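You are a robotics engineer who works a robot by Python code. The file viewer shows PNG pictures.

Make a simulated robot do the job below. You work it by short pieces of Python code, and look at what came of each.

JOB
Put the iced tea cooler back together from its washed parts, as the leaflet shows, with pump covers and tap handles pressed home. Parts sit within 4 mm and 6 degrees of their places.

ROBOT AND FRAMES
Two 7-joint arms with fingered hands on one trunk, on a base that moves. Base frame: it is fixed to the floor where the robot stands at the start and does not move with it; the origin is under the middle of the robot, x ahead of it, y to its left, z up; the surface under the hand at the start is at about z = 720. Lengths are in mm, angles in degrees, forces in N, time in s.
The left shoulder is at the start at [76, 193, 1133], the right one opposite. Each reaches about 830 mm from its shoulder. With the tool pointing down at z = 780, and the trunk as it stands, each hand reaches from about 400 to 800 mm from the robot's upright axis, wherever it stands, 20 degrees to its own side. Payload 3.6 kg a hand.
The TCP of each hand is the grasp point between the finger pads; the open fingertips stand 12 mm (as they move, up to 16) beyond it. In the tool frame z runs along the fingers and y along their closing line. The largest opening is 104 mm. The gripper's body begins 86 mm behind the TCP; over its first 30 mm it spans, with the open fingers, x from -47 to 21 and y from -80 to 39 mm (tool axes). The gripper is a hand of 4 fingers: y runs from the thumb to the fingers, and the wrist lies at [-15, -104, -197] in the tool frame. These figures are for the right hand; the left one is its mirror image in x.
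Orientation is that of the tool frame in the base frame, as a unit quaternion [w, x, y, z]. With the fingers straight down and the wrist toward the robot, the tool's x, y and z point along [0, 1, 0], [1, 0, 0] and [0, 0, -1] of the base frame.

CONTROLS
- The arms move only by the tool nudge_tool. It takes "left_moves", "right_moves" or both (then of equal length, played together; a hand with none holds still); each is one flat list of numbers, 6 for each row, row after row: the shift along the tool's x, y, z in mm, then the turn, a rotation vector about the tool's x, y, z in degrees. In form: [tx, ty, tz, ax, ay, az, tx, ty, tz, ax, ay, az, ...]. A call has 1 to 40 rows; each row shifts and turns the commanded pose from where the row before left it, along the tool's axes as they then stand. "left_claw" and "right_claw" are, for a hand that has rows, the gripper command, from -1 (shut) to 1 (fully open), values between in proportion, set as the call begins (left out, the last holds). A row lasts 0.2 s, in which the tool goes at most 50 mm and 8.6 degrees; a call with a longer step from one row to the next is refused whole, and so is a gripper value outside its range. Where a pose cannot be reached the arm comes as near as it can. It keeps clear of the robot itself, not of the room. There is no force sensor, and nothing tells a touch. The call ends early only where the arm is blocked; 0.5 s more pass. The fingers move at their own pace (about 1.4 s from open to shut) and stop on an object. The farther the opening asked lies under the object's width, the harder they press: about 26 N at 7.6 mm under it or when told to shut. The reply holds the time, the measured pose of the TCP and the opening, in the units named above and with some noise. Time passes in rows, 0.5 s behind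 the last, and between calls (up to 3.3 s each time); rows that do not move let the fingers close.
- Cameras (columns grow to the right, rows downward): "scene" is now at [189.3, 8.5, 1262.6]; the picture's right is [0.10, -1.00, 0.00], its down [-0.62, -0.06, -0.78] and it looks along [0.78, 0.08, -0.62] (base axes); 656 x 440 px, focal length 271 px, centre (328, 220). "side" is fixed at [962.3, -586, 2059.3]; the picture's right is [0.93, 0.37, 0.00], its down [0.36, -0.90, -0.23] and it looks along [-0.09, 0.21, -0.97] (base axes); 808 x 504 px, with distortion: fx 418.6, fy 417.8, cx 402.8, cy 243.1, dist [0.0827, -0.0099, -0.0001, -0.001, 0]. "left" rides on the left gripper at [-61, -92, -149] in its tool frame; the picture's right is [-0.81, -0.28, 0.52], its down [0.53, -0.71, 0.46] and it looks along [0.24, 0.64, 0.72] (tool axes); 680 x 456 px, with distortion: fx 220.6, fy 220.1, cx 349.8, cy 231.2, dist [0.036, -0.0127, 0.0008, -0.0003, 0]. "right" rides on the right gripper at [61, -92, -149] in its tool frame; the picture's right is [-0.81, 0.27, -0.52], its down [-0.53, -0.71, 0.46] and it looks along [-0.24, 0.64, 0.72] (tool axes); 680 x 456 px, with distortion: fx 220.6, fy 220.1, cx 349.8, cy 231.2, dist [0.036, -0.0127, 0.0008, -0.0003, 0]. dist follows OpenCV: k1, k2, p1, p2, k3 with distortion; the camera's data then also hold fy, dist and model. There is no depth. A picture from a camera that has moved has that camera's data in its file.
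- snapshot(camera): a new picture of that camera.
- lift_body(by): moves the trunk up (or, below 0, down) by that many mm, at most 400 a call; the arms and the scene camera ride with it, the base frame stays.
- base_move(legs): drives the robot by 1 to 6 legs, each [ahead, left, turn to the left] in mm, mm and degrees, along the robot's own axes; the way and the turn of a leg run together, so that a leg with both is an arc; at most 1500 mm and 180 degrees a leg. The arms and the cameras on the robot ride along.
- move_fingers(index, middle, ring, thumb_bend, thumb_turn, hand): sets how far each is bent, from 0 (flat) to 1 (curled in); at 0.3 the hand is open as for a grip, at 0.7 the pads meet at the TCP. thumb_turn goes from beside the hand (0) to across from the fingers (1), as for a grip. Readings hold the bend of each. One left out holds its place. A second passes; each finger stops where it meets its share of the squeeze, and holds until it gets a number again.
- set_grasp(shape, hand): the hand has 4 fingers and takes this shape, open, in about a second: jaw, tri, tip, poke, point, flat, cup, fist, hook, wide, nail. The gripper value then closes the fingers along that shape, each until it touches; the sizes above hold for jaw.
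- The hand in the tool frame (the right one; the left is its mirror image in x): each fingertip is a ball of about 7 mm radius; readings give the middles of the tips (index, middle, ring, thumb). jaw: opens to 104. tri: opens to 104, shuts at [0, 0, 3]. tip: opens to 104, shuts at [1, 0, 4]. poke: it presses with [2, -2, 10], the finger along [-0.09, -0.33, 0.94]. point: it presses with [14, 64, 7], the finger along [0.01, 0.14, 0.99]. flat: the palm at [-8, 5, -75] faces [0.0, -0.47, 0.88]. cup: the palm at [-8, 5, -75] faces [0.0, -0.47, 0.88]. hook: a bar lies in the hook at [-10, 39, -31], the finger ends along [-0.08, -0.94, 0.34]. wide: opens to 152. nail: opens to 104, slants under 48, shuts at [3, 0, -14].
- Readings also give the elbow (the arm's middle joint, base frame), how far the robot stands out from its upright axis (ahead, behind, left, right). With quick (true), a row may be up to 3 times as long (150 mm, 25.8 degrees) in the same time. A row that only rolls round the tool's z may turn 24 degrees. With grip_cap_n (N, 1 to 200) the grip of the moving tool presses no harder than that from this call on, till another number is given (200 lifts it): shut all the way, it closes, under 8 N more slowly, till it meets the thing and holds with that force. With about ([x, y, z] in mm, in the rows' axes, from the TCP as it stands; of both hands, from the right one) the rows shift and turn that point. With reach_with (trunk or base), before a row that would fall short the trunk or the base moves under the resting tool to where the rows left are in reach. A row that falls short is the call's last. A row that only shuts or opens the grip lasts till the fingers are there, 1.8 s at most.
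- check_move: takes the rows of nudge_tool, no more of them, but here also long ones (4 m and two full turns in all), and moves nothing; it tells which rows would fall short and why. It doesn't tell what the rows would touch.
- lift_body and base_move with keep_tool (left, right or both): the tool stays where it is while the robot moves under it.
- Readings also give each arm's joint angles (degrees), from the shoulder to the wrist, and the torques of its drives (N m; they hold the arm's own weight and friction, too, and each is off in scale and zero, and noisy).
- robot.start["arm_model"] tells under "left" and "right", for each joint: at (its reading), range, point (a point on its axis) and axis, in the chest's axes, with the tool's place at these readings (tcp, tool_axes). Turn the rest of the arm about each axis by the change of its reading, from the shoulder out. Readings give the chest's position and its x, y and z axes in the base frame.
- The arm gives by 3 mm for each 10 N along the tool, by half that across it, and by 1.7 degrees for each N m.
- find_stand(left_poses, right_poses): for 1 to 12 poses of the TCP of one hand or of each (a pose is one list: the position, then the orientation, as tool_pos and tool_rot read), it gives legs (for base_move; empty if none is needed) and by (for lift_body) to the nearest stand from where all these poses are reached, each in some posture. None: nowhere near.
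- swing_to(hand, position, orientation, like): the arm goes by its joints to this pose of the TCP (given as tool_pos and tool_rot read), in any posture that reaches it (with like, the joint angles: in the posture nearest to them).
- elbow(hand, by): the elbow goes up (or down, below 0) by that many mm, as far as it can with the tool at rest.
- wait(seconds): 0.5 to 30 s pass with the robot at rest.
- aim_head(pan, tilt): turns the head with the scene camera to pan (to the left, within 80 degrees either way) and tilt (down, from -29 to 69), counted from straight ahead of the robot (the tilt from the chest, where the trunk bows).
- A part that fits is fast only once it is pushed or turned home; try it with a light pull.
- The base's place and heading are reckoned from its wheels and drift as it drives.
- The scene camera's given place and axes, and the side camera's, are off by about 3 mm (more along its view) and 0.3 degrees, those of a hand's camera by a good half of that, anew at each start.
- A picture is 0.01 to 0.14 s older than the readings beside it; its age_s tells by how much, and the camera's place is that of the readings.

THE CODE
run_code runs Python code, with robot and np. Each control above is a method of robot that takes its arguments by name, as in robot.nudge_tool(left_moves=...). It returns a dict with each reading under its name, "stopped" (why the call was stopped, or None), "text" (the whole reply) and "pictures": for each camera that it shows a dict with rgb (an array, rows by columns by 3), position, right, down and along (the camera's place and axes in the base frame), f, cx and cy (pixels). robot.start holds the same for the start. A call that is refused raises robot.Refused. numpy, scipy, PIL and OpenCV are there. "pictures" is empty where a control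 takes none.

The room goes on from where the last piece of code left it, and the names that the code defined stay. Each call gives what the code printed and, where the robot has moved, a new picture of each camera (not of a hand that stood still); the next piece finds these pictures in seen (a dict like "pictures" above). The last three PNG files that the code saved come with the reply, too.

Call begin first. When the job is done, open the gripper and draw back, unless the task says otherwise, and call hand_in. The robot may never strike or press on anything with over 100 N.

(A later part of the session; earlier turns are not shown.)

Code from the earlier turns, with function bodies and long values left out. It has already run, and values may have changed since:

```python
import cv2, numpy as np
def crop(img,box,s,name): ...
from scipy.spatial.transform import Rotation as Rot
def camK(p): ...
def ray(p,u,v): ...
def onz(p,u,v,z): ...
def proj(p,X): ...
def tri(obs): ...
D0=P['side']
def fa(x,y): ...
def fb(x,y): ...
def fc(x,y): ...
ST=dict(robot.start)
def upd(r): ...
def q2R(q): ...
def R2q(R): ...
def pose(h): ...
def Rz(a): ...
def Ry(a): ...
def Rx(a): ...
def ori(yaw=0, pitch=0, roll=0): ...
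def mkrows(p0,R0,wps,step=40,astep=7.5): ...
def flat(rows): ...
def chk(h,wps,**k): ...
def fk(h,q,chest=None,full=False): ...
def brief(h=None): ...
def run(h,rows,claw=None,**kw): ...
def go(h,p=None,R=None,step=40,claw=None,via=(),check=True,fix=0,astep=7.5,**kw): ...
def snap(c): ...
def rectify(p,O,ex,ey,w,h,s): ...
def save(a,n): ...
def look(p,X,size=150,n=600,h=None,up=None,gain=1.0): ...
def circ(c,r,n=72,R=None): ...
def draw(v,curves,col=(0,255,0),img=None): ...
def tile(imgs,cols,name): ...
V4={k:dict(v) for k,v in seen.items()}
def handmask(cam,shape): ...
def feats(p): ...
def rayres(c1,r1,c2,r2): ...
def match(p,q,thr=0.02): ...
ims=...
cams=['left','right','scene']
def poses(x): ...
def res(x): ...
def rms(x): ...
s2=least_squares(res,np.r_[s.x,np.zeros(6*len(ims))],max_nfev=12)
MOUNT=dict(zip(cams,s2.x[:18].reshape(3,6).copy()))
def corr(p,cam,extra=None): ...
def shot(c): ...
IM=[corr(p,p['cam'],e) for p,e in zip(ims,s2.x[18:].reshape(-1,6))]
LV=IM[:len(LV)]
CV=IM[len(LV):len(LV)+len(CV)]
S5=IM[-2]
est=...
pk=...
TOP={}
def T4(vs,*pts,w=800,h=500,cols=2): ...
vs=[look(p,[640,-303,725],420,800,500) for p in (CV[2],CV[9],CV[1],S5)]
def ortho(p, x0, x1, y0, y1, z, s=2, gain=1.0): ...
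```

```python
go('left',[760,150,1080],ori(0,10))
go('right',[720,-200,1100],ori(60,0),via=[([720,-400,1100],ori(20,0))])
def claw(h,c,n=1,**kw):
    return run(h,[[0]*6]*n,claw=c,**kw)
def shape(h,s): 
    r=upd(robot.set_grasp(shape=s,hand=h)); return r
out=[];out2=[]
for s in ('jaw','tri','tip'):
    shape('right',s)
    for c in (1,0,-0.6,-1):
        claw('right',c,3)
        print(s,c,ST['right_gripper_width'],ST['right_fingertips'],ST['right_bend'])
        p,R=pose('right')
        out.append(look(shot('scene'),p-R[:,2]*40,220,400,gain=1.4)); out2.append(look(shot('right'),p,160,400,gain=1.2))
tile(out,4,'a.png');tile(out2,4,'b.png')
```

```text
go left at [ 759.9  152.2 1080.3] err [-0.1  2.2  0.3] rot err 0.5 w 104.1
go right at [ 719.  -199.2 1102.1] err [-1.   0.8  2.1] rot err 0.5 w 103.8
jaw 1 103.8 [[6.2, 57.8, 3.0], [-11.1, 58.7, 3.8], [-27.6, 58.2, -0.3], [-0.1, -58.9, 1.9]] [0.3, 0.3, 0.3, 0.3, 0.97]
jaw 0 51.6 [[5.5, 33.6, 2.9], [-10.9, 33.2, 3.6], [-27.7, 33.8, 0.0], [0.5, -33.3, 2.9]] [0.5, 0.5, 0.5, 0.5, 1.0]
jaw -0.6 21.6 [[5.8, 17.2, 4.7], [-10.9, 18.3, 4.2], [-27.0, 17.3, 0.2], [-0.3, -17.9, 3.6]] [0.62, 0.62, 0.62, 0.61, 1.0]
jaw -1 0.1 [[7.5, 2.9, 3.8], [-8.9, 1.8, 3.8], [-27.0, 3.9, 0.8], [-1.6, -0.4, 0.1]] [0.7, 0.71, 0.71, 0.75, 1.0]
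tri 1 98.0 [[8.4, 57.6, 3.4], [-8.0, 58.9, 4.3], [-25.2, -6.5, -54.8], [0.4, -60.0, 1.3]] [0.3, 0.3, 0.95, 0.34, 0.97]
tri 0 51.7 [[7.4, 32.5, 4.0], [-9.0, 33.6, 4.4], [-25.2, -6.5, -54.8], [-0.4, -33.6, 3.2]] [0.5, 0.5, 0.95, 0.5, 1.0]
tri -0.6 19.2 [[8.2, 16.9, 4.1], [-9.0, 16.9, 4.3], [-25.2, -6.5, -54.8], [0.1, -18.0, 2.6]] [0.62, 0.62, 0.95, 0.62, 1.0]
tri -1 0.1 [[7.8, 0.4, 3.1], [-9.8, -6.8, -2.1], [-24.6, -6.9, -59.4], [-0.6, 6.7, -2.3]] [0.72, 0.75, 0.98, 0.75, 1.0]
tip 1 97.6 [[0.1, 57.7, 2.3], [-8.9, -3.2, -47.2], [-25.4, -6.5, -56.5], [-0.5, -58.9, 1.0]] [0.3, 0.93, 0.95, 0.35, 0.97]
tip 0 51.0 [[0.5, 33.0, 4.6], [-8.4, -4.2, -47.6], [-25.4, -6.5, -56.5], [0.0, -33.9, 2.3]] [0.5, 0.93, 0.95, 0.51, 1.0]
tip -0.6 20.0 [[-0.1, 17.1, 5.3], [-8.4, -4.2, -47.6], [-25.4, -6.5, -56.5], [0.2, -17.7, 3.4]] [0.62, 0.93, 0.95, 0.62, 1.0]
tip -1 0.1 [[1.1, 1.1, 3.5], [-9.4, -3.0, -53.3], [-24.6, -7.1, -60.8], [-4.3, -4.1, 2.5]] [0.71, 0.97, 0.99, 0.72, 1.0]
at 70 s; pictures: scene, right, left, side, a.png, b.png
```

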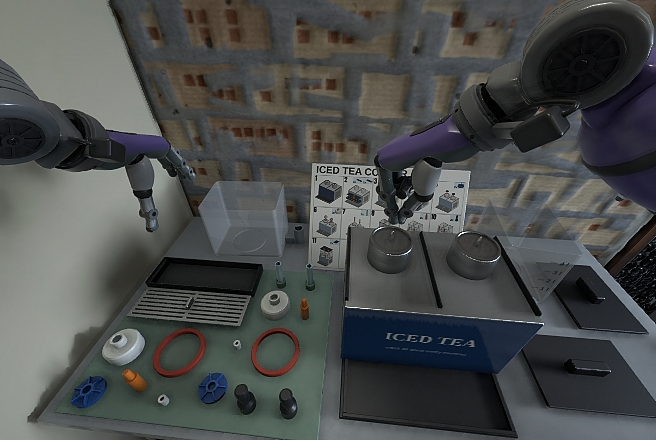

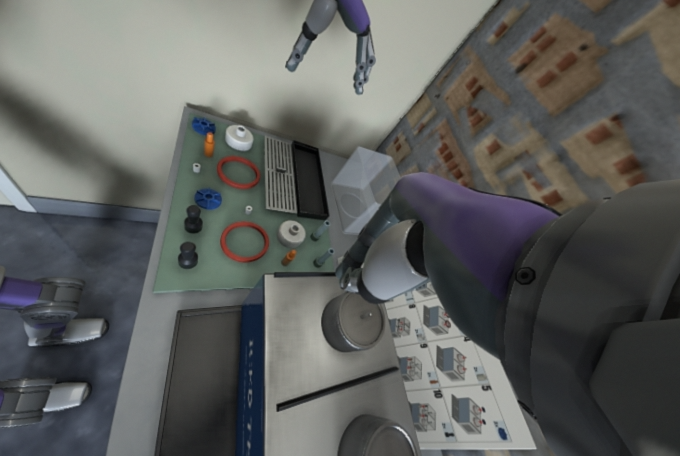

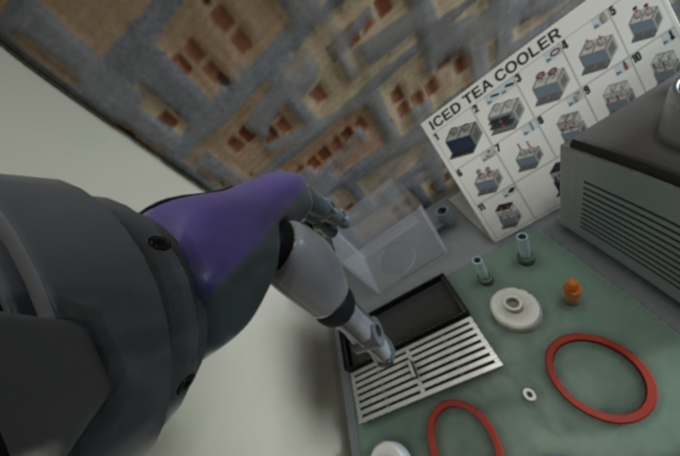

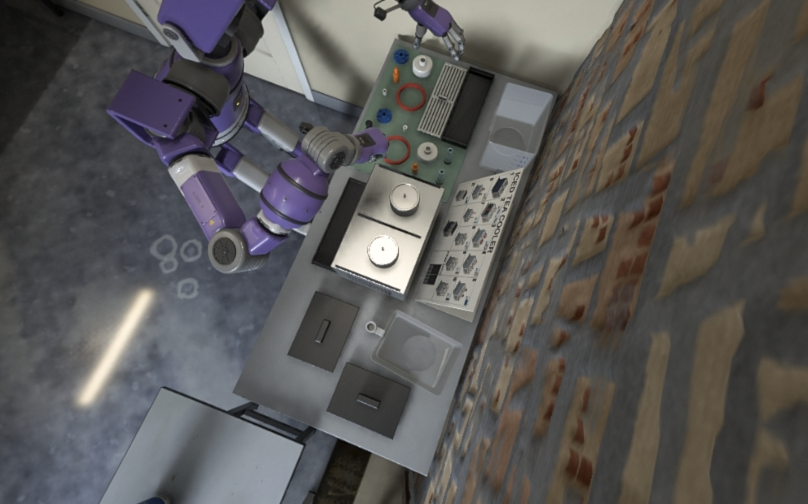

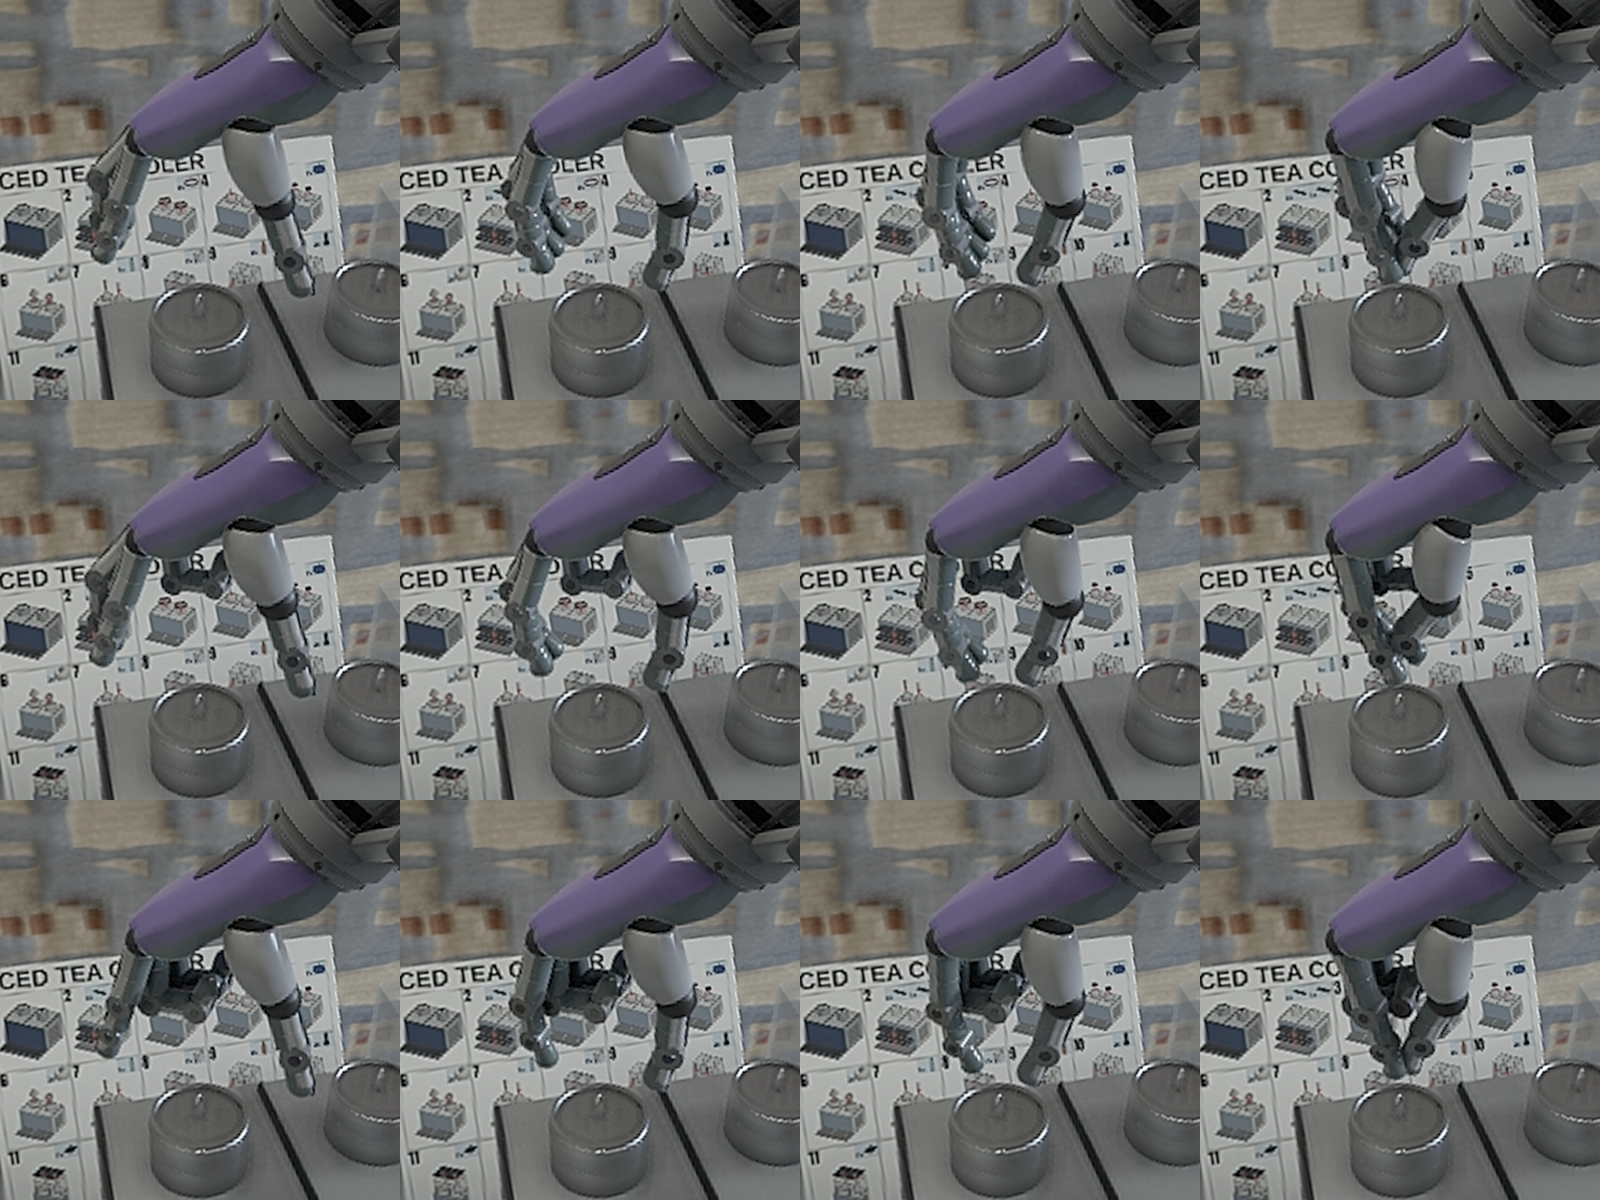

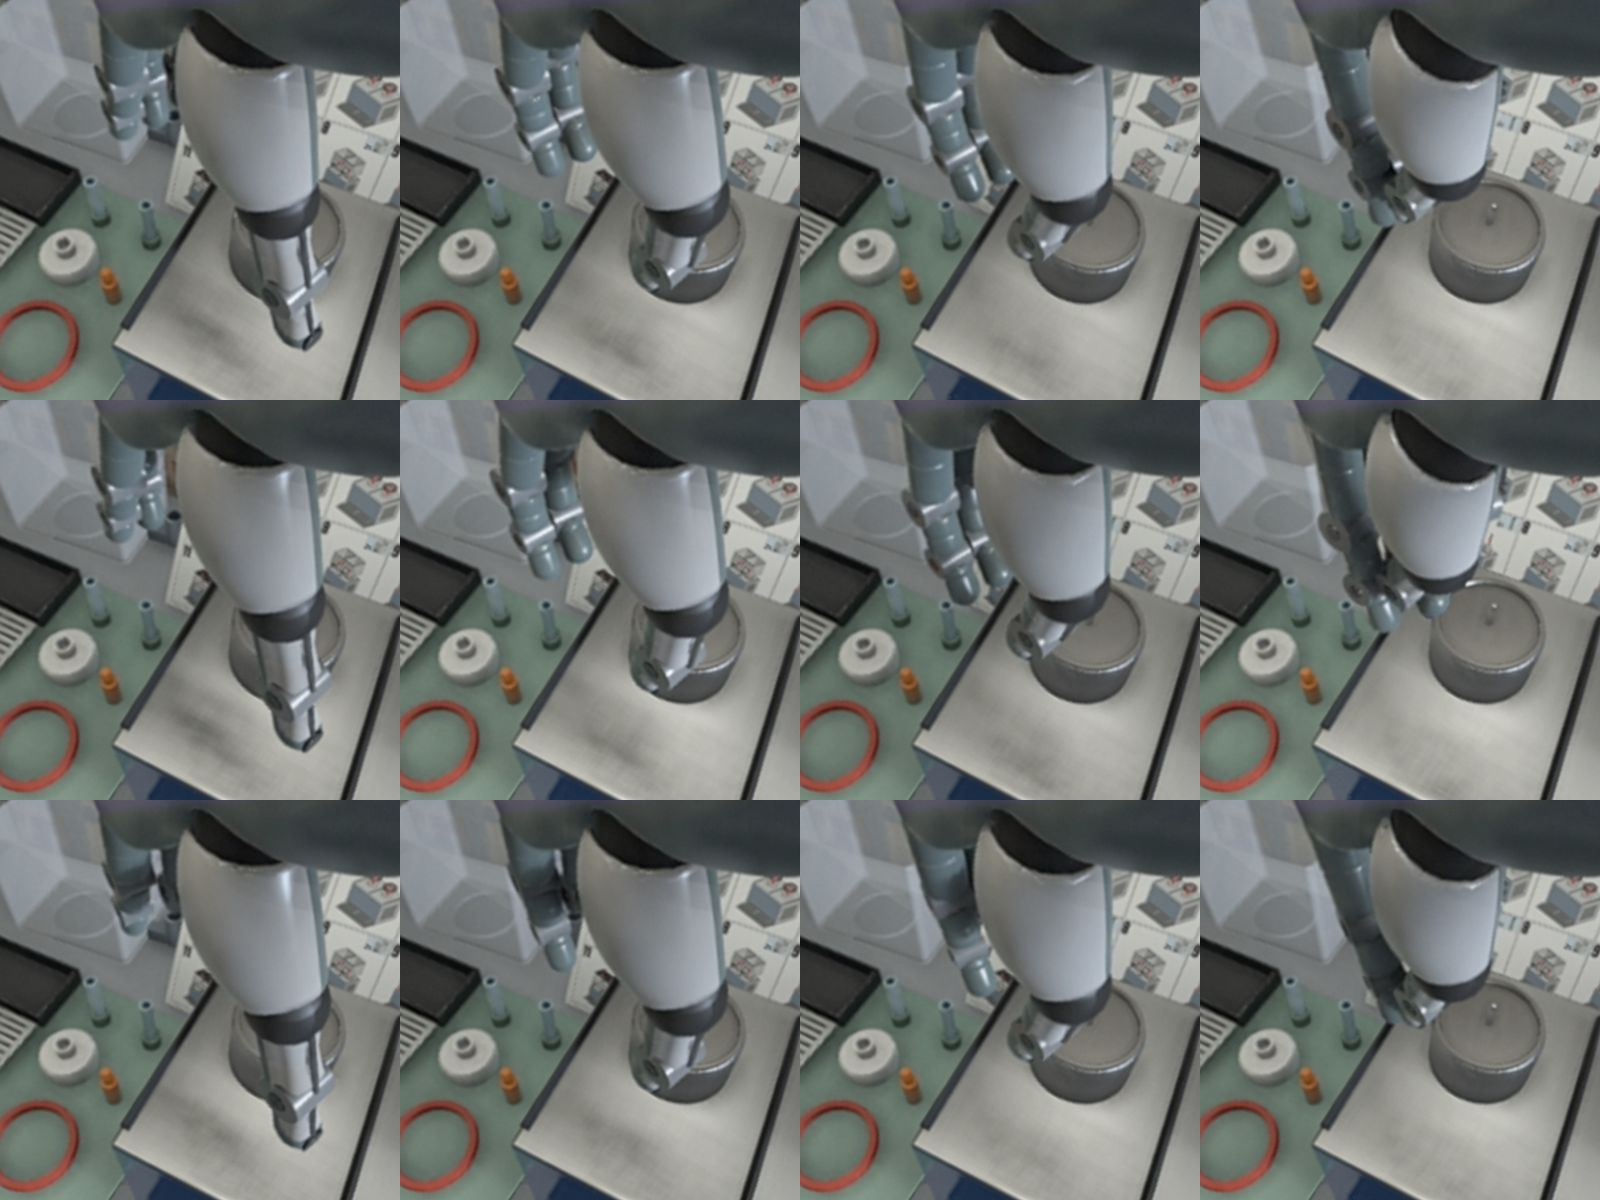

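```python
shape('right','jaw')
Rview=shot('right')
go('right',[720,-480,1080],ori(0,0),via=[([720,-400,1100],ori(20,0))])
# wall corner line
def vline(obs):
    A=[];b=[]
    for p,u,v in obs:
        c,r=ray(p,u,v); n=np.array([-r[1],r[0]]); n/=np.linalg.norm(n); A.append(n); b.append(n@c[:2])
    x=np.linalg.lstsq(np.array(A),np.array(b),rcond=None)[0]; return x,np.array(A)@x-b
print(vline([(S5,152,113),(Rview,440,80),(LV[4],300,62),(LV[0],100,153)]))
TV=[]
for pos,R in [([800,240,880],ori(0,15)),([870,240,860],ori(20,0)),([830,150,870],ori(45,20))]:
    go('left',pos,R); TV.append(shot('left')); print(ST['left_elbow'])
tile([look(p,[830,150,735],220,800,500,gain=1.7) for p in TV+[Rview]],2,'a.png')
```

```text
go right at [ 718.9 -478.8 1079.1] err [-1.1  1.2 -0.9] rot err 0.2 w 97.8
(array([1217.76,  477.35]), array([-5.99,  2.34,  2.4 ,  1.36]))
go left at [799.7 241.4 877.9] err [-0.3  1.4 -2.1] rot err 0.2 w 104.2
[382.0, 344.7, 1113.2]
go left at [870.3 237.7 861.8] err [ 0.3 -2.3  1.8] rot err 0.4 w 104.2
[486.0, 274.0, 1056.2]
go left at [830.6 150.6 868.7] err [ 0.6  0.6 -1.3] rot err 0.4 w 104.2
[483.2, 232.0, 1002.2]
at 78 s; pictures: scene, right, left, side, a.png
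```

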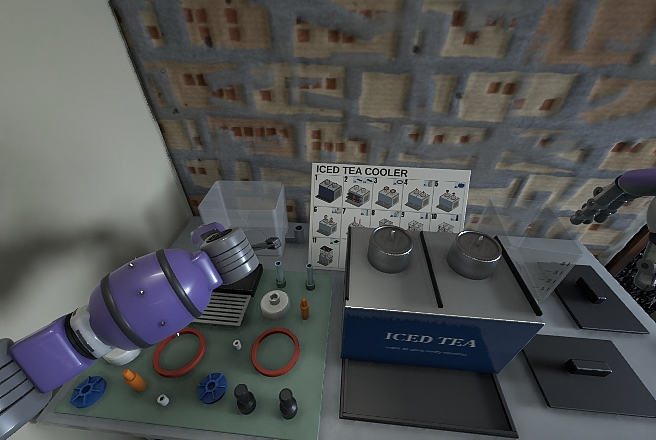

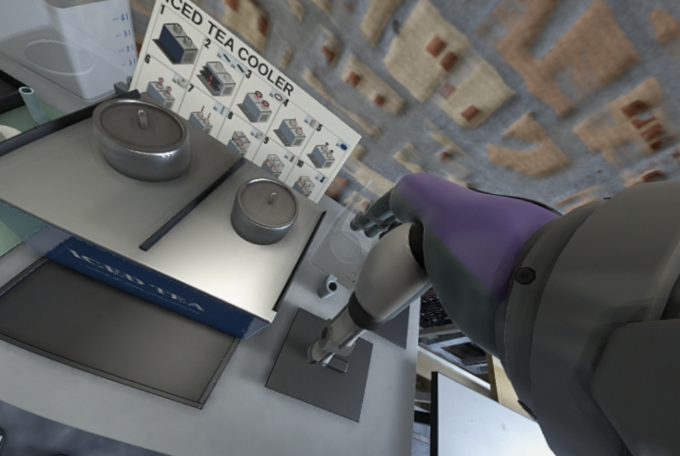

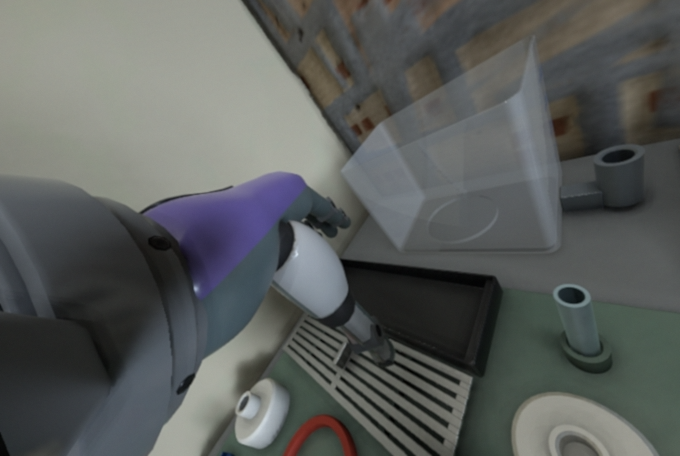

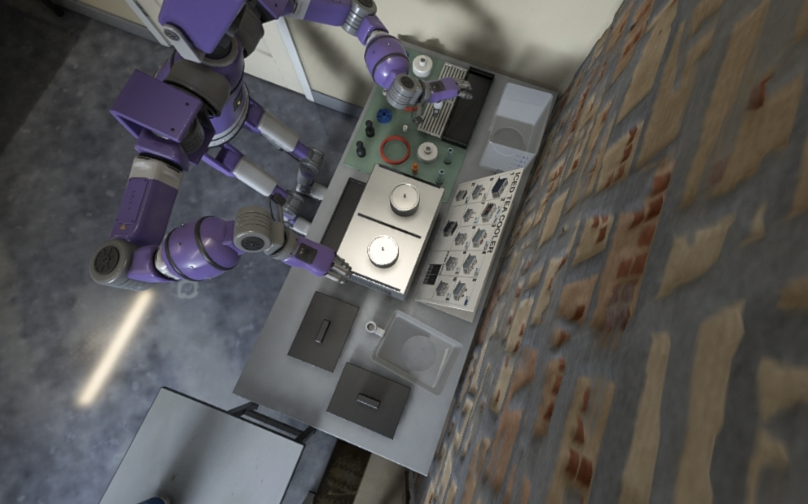

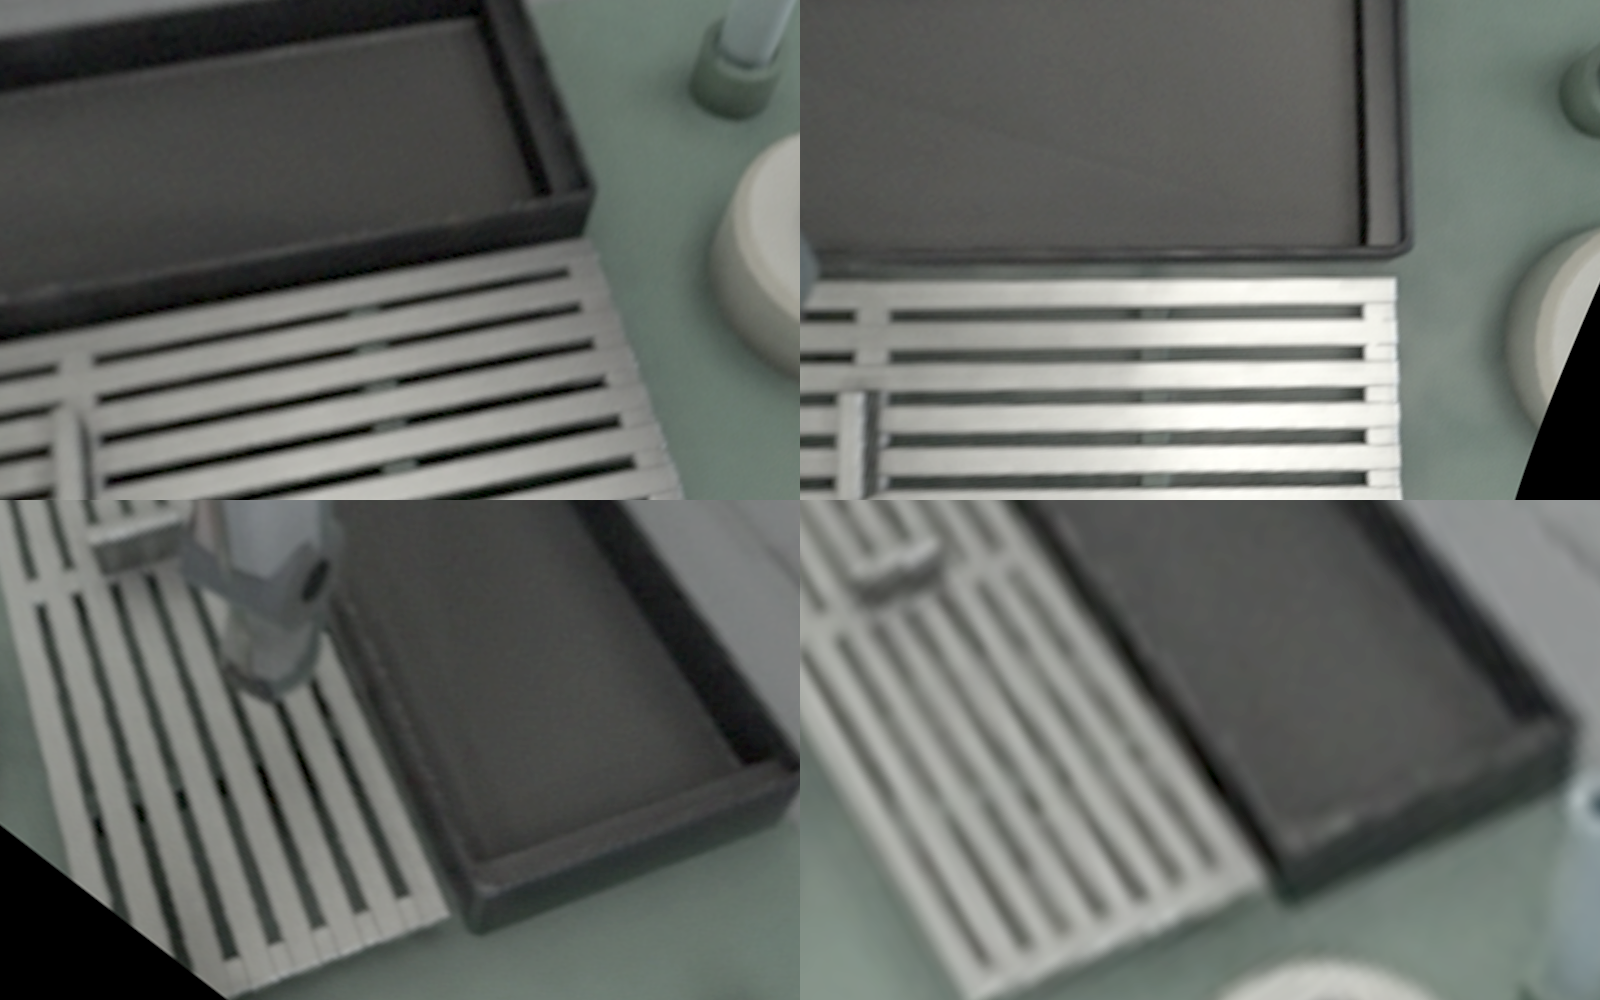

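```python
vs=[look(p,[830,150,735],220,800,500) for p in TV+[Rview]]
print('FRtop',*T4(vs,(596,190),(1411,252),(478,888)))
print('FRbot',*T4(vs,(478,935),(1287,905)))
print('gBR',*T4(vs,(594,241),(1396,278),(449,913)))
print('tabB',*T4(vs,(62,408),(851,392),(178,517)))
def rect(c,lx,ly,yaw=0):
    return np.array(c,float)+np.array([[a*lx/2,b*ly/2,0] for a,b in[(-1,-1),(1,-1),(1,1),(-1,1),(-1,-1)]])@Rz(yaw).T
def dens(C,n=12): return np.vstack([np.linspace(a,b,n) for a,b in zip(C[:-1],C[1:])])
trayc=np.array([874,242,0.])
cur=[dens(rect(trayc+[0,0,748],93,290,0.5)),dens(rect(trayc+[0,0,724],93,290,0.5)),dens(rect([779.5,237,741],83,279,0.5))]
tile([draw(look(p,[850,240,735],380,800,500,gain=1.7),cur) for p in TV+[LV[4]]],2,'a.png')
```

```text
FRtop [828.38  96.73 752.55] [1.1, 1.2, 1.5]
FRbot [829.33  95.76 728.09] [1.4, 1.4]
gBR [822.03  97.93 738.73] [1.8, 1.0, 2.0]
tabB [792.55 238.9  752.71] [0.3, 0.5, 0.7]
at 78 s; pictures: a.png
```

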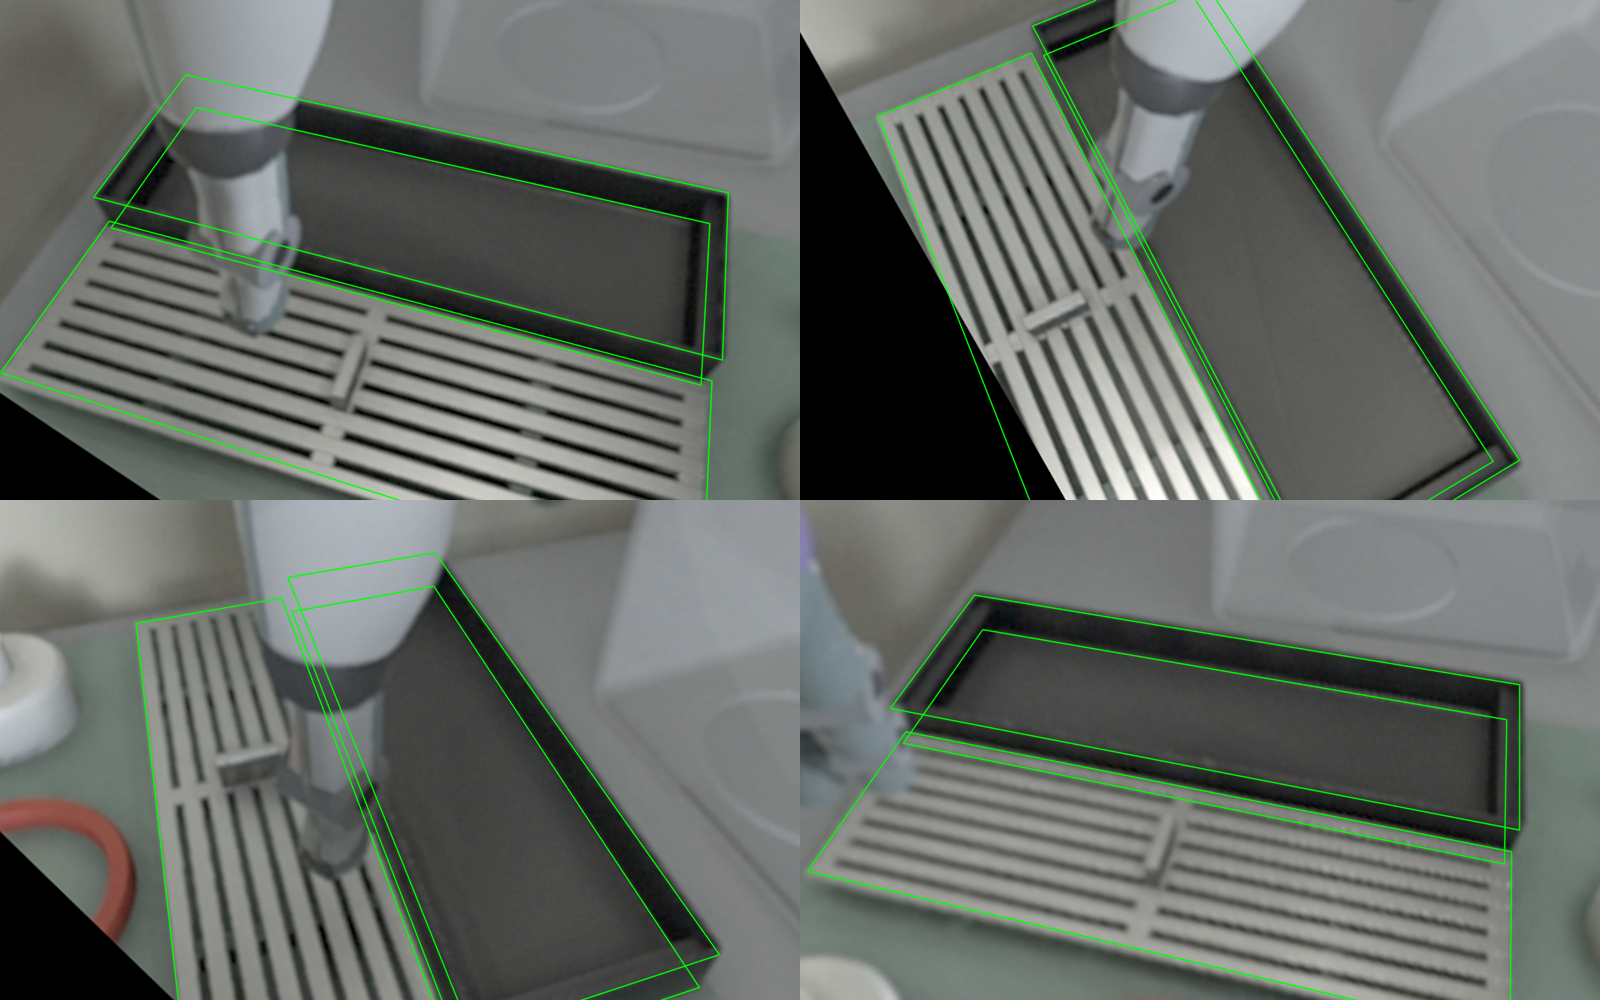

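```python
vs=[look(p,[1060,180,800],340,800,600,gain=1.1) for p in (TV[2],TV[1],LV[4],V4['right'] | {'cam':'right'})]
vs[3]=look(IM[-3],[1060,180,800],340,800,600)
def stretch(v,lo=40,hi=170): 
    v=dict(v); v['rgb']=np.clip((v['rgb'].astype(float)-lo)*255/(hi-lo),0,255).astype(np.uint8); return v
tile([stretch(v) for v in vs],2,'a.png')
vs2=[look(p,[1060,180,800],340,800,600) for p in (S5,CV[1],Rview,D0)]
tile([stretch(v) for v in vs2],2,'b.png')
```

```text
at 78 s; pictures: a.png, b.png
```

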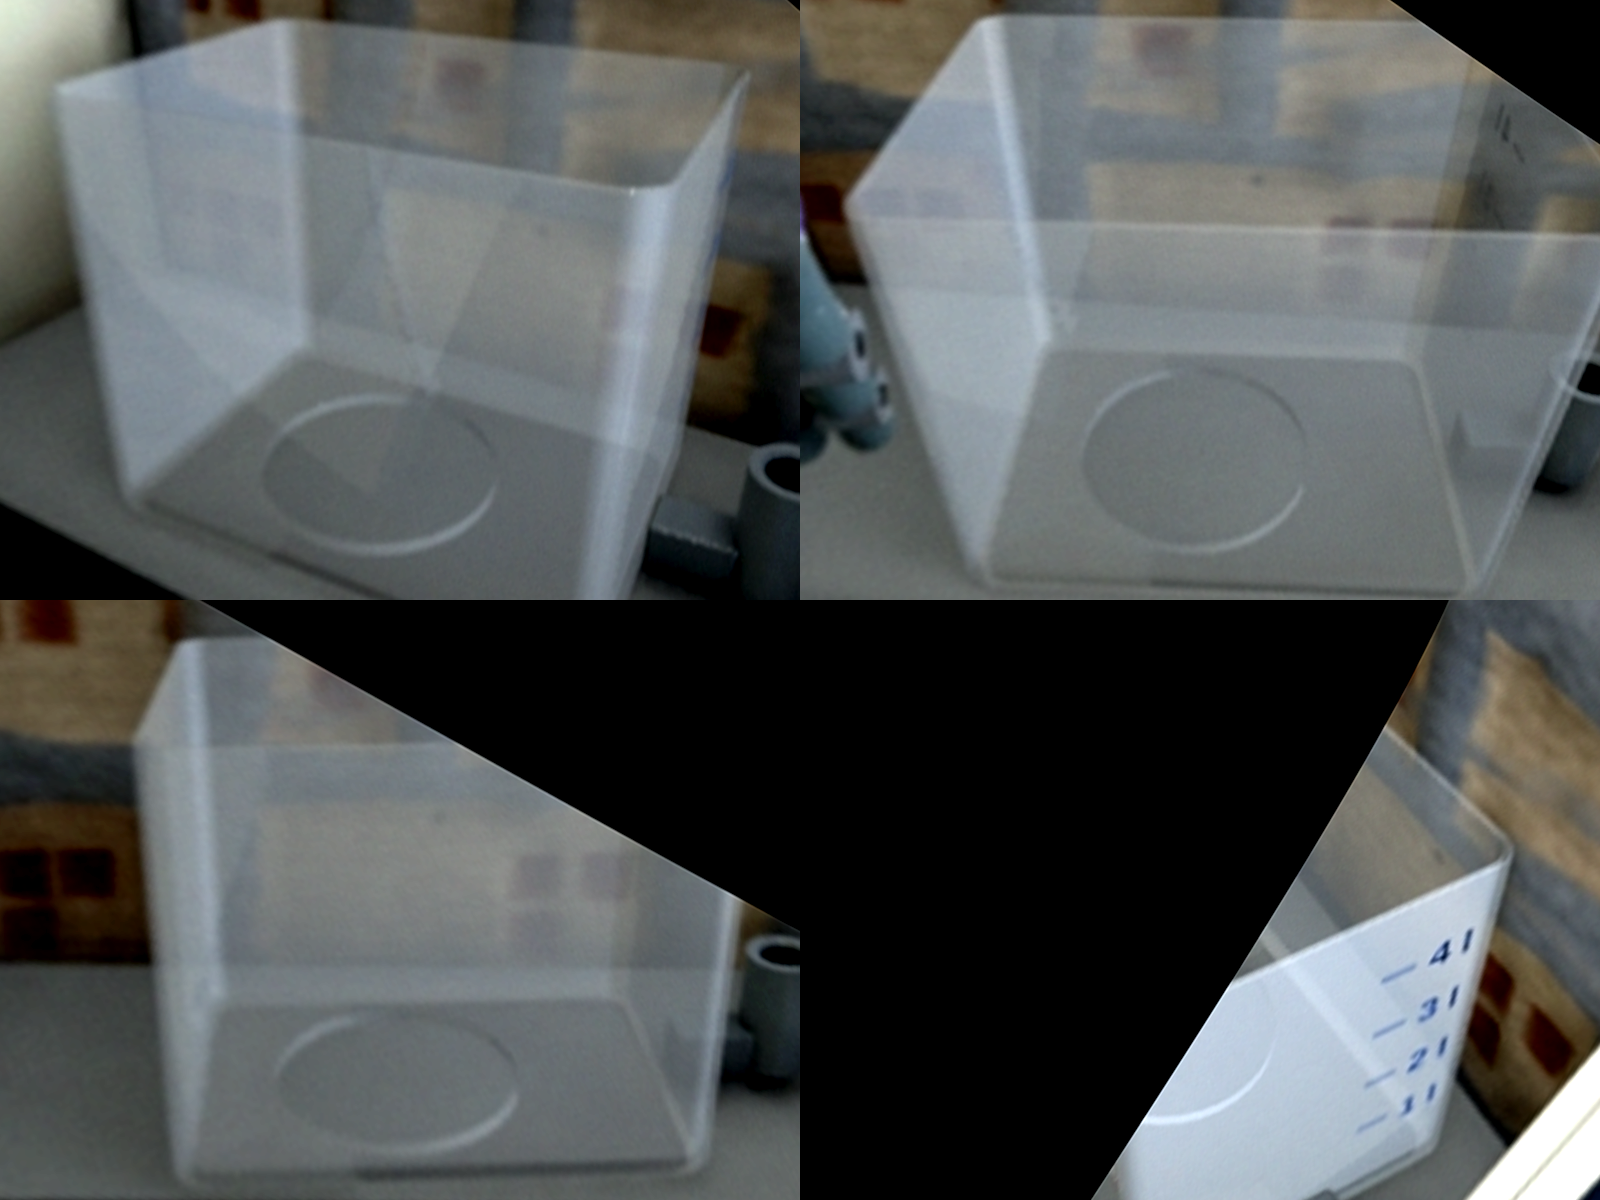

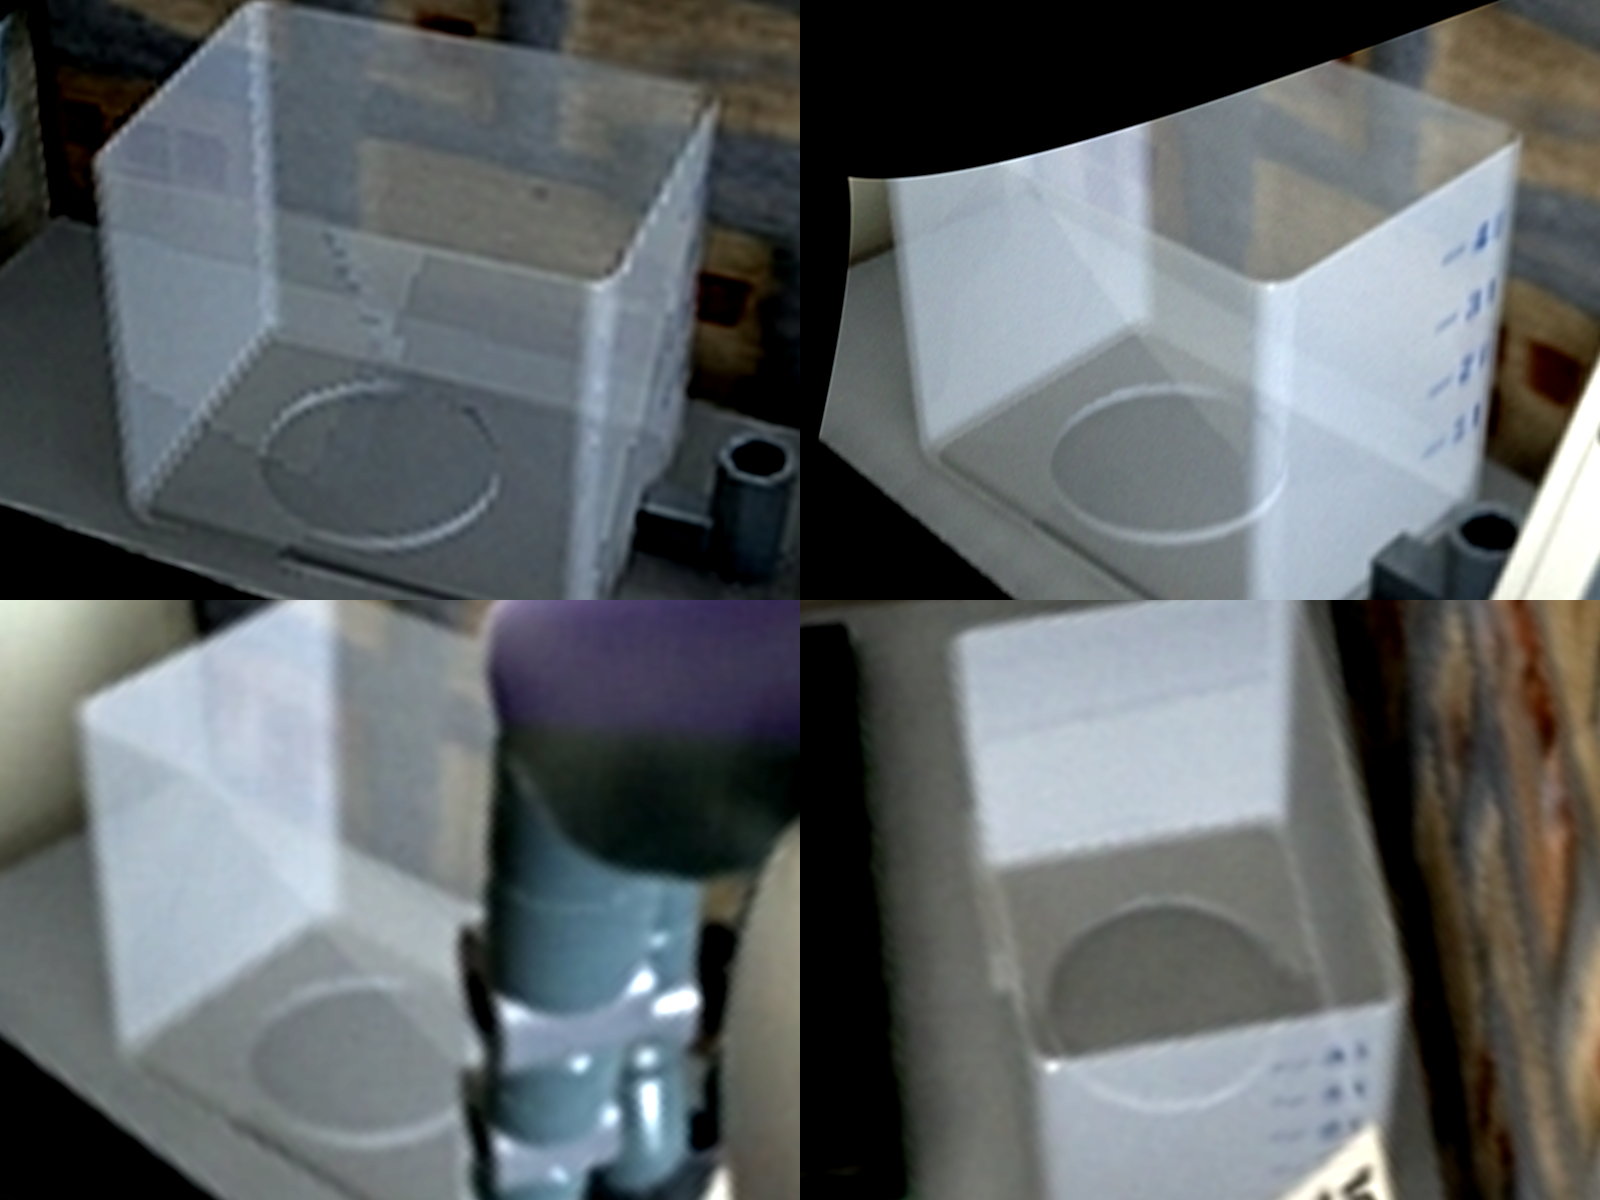

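```python
def Tm(*obs): return tri([(v[int(y//600)*2+int(x//800)],x%800,y%600) for v,x,y in obs])
print('top FL',*Tm((vs,55,90),(vs,843,212),(vs,133,744),(vs2,93,163),(vs2,75,708)))
print('top FR',*Tm((vs,662,193),(vs2,610,288),(vs2,1276,290)))
print('top BL',*Tm((vs,283,18),(vs,980,14),(vs,180,638),(vs2,255,0)))
print('top BR',*Tm((vs,750,70),(vs2,720,95),(vs2,1526,135),(vs,1517,855)))
print('bot FL',*Tm((vs,130,505),(vs,977,588),(vs,178,1184),(vs2,135,522),(vs2,928,462)))
print('hole',*Tm((vs,380,476),(vs,1195,460),(vs,398,1082),(vs2,380,464),(vs2,1170,463)))
print('tap',*Tm((vs,790,468),(vs,788,950),(vs2,757,457),(vs2,1488,530)))
```

```text
top FL [967.81 264.03 898.12] [3.2, 0.8, 0.9, 0.6, 2.1]
top FR [978.65  57.68 899.17] [0.3, 0.2, 0.1]
top BL [1109.56  274.66  899.07] [1.3, 1.0, 1.0, 2.1]
top BR [1120.25   67.66  899.37] [0.9, 0.5, 0.6, 0.8]
bot FL [967.81 261.7  717.09] [1.9, 2.0, 4.0, 1.7, 2.2]
hole [1041.19  180.11  720.28] [1.7, 1.8, 0.4, 1.8, 1.1]
tap [1051.39   16.8   782.31] [1.8, 0.8, 0.5, 0.8]
at 78 s; pictures: none, as the robot has not moved
```

```python
RG=Ry(-20)@ori(-89.5,0)
print(np.round(RG,2))
print(chk('left',[([779,237,850],RG),([779,237,751],RG)]))
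print(chk('left',[([874,242,850],ori(0.5)),([874,242,745],ori(0.5)),([874,242,860],ori(0.5)),([620,200,860],ori(0.5)),([620,-303,860],ori(0.5)),([620,-303,750],ori(0.5))]))
tp=np.array([779,200,900.])
go('left',tp,ori(0,0))
for i in range(3):
    r=upd(robot.wait(seconds=0.5)); print(pose('left')[0]-tp)
for i in range(4):
    go('left',tp,ori(0,0),check=False)
for d in ([1,0,0],[2,0,0],[2,1,0],[2,1,-2],[0,0,0]):
    go('left',tp+d,ori(0,0),check=False)
```

```text
[[ 0.94  0.01  0.34]
 [ 0.01 -1.    0.  ]
 [ 0.34  0.   -0.94]]
every row is in reach
left fingertips at the last pose, as now bent (base frame): [[775.0, 179.0, 748.0], [792.0, 179.0, 752.0], [806.0, 178.0, 762.0], [779.0, 296.0, 750.0]]
left hand would fall short: row 5 (row 5: joint 4 at its end (1 is at the shoulder); short by 386.0 mm and 0.0 degrees; another posture of the arm reaches the last pose; with reach_with the robot looks for a place from which the rows are in reach)
left fingertips at the last pose, as now bent (base frame): [[679.0, -308.0, 749.0], [680.0, -291.0, 748.0], [681.0, -274.0, 752.0], [562.0, -304.0, 750.0]]
go left at [778.4 202.2 900.3] err [-0.6  2.2  0.3] rot err 0.3 w 104.2
[-0.4  1.9  0.2]
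[-0.3  1.9  0.2]
[-0.4  1.9  0.2]
go left at [780.4 199.5 900.2] err [ 1.4 -0.5  0.2] rot err 0.6 w 104.2
go left at [780.1 199.  899.8] err [ 1.1 -1.  -0.2] rot err 0.3 w 104.2
go left at [777.2 201.1 900.6] err [-1.8  1.1  0.6] rot err 0.3 w 104.2
go left at [779.4 198.8 900.2] err [ 0.4 -1.2  0.2] rot err 0.5 w 104.2
go left at [779.4 200.6 900.5] err [-0.6  0.6  0.5] rot err 0.5 w 104.2
go left at [781.4 199.5 898.5] err [ 0.4 -0.5 -1.5] rot err 0.3 w 104.2
go left at [780.5 201.2 902.4] err [-0.5  0.2  2.4] rot err 0.4 w 104.2
go left at [782.2 201.5 897.8] err [ 1.2  0.5 -0.2] rot err 0.4 w 104.2
go left at [778.9 199.2 899.4] err [-0.1 -0.8 -0.6] rot err 0.4 w 104.2
at 90 s; pictures: scene, left, side
```

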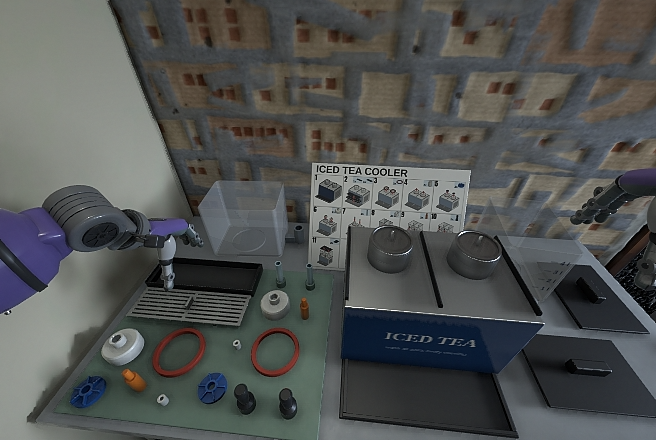

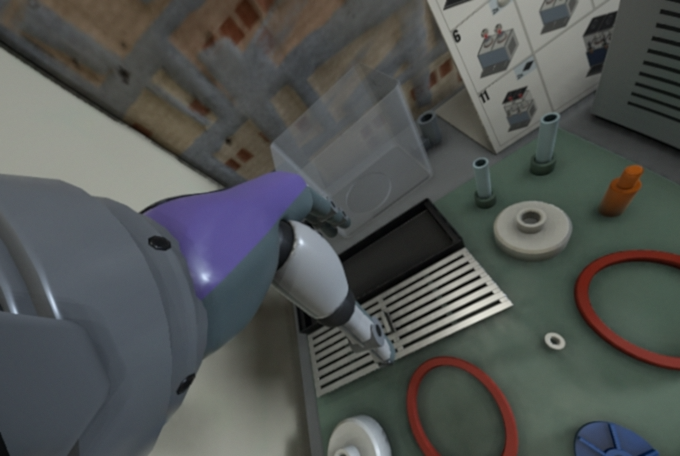

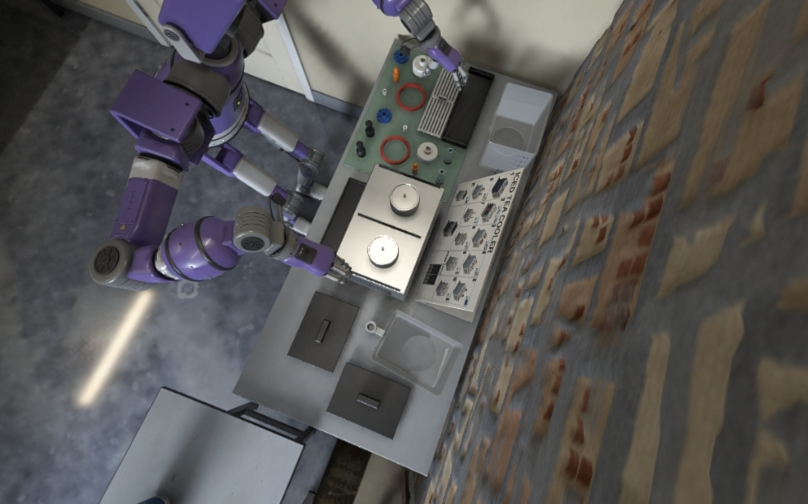

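```python
p0,R0=pose('left'); acc=np.zeros(3)
def stepw(d,n=1):
    global acc
    d=np.array(d,float); run('left',[list(R0.T@d/n)+[0,0,0]]*n); acc=acc+d
    p,R=pose('left'); print(d,n,'dev',p-p0-acc,'rot',np.degrees(Rot.from_matrix(R@R0.T).as_rotvec()))
for i in range(3): stepw([0,0,0])
for i in range(4): stepw([0.1,0,0])
for i in range(4): stepw([0,0,-0.5])
for i in range(4): stepw([0,0,-2])
for i in range(4): stepw([0,0,5],5)
for i in range(3): stepw([0,0,-10],2)
```

```text
[0. 0. 0.] 1 dev [ 0.   0.3 -0.1] rot [0. 0. 0.]
[0. 0. 0.] 1 dev [ 0.   0.3 -0.1] rot [0. 0. 0.]
[0. 0. 0.] 1 dev [ 0.   0.3 -0.1] rot [0. 0. 0.]
[0.1 0.  0. ] 1 dev [-0.1  0.3 -0.1] rot [0. 0. 0.]
[0.1 0.  0. ] 1 dev [-0.2  0.3 -0.1] rot [0. 0. 0.]
[0.1 0.  0. ] 1 dev [-0.3  0.3 -0.1] rot [0. 0. 0.]
[0.1 0.  0. ] 1 dev [-0.4  0.3 -0.1] rot [0. 0. 0.]
[ 0.   0.  -0.5] 1 dev [-1.3  1.3  0.1] rot [0. 0. 0.]
[ 0.   0.  -0.5] 1 dev [-1.3  1.2  0.5] rot [0. 0. 0.]
[ 0.   0.  -0.5] 1 dev [-1.4  0.4  0.5] rot [0. 0. 0.]
[ 0.   0.  -0.5] 1 dev [-1.5  0.4  0.9] rot [0. 0. 0.]
[ 0.  0. -2.] 1 dev [-0.2  0.8 -0.4] rot [0. 0. 0.]
[ 0.  0. -2.] 1 dev [-1.1 -0.1  0. ] rot [0. 0. 0.]
[ 0.  0. -2.] 1 dev [0.3 1.  0.2] rot [0. 0. 0.]
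[ 0.  0. -2.] 1 dev [-1.2  1.5 -0.5] rot [0. 0. 0.]
[0. 0. 5.] 5 dev [-1.  -0.4 -1.1] rot [0. 0. 0.]
[0. 0. 5.] 5 dev [ 0.1 -0.3 -0.2] rot [0. 0. 0.]
[0. 0. 5.] 5 dev [-1.7 -0.4 -0.6] rot [0. 0. 0.]
[0. 0. 5.] 5 dev [-0.4  0.3 -0.3] rot [0. 0. 0.]
[  0.   0. -10.] 2 dev [-1.4  0.3 -0.9] rot [0. 0. 0.]
[  0.   0. -10.] 2 dev [-0.5 -0.1 -0.7] rot [0. 0. 0.]
[  0.   0. -10.] 2 dev [ 0.1 -0.5  1.9] rot [0. 0. 0.]
at 105 s; pictures: scene, left, side
```

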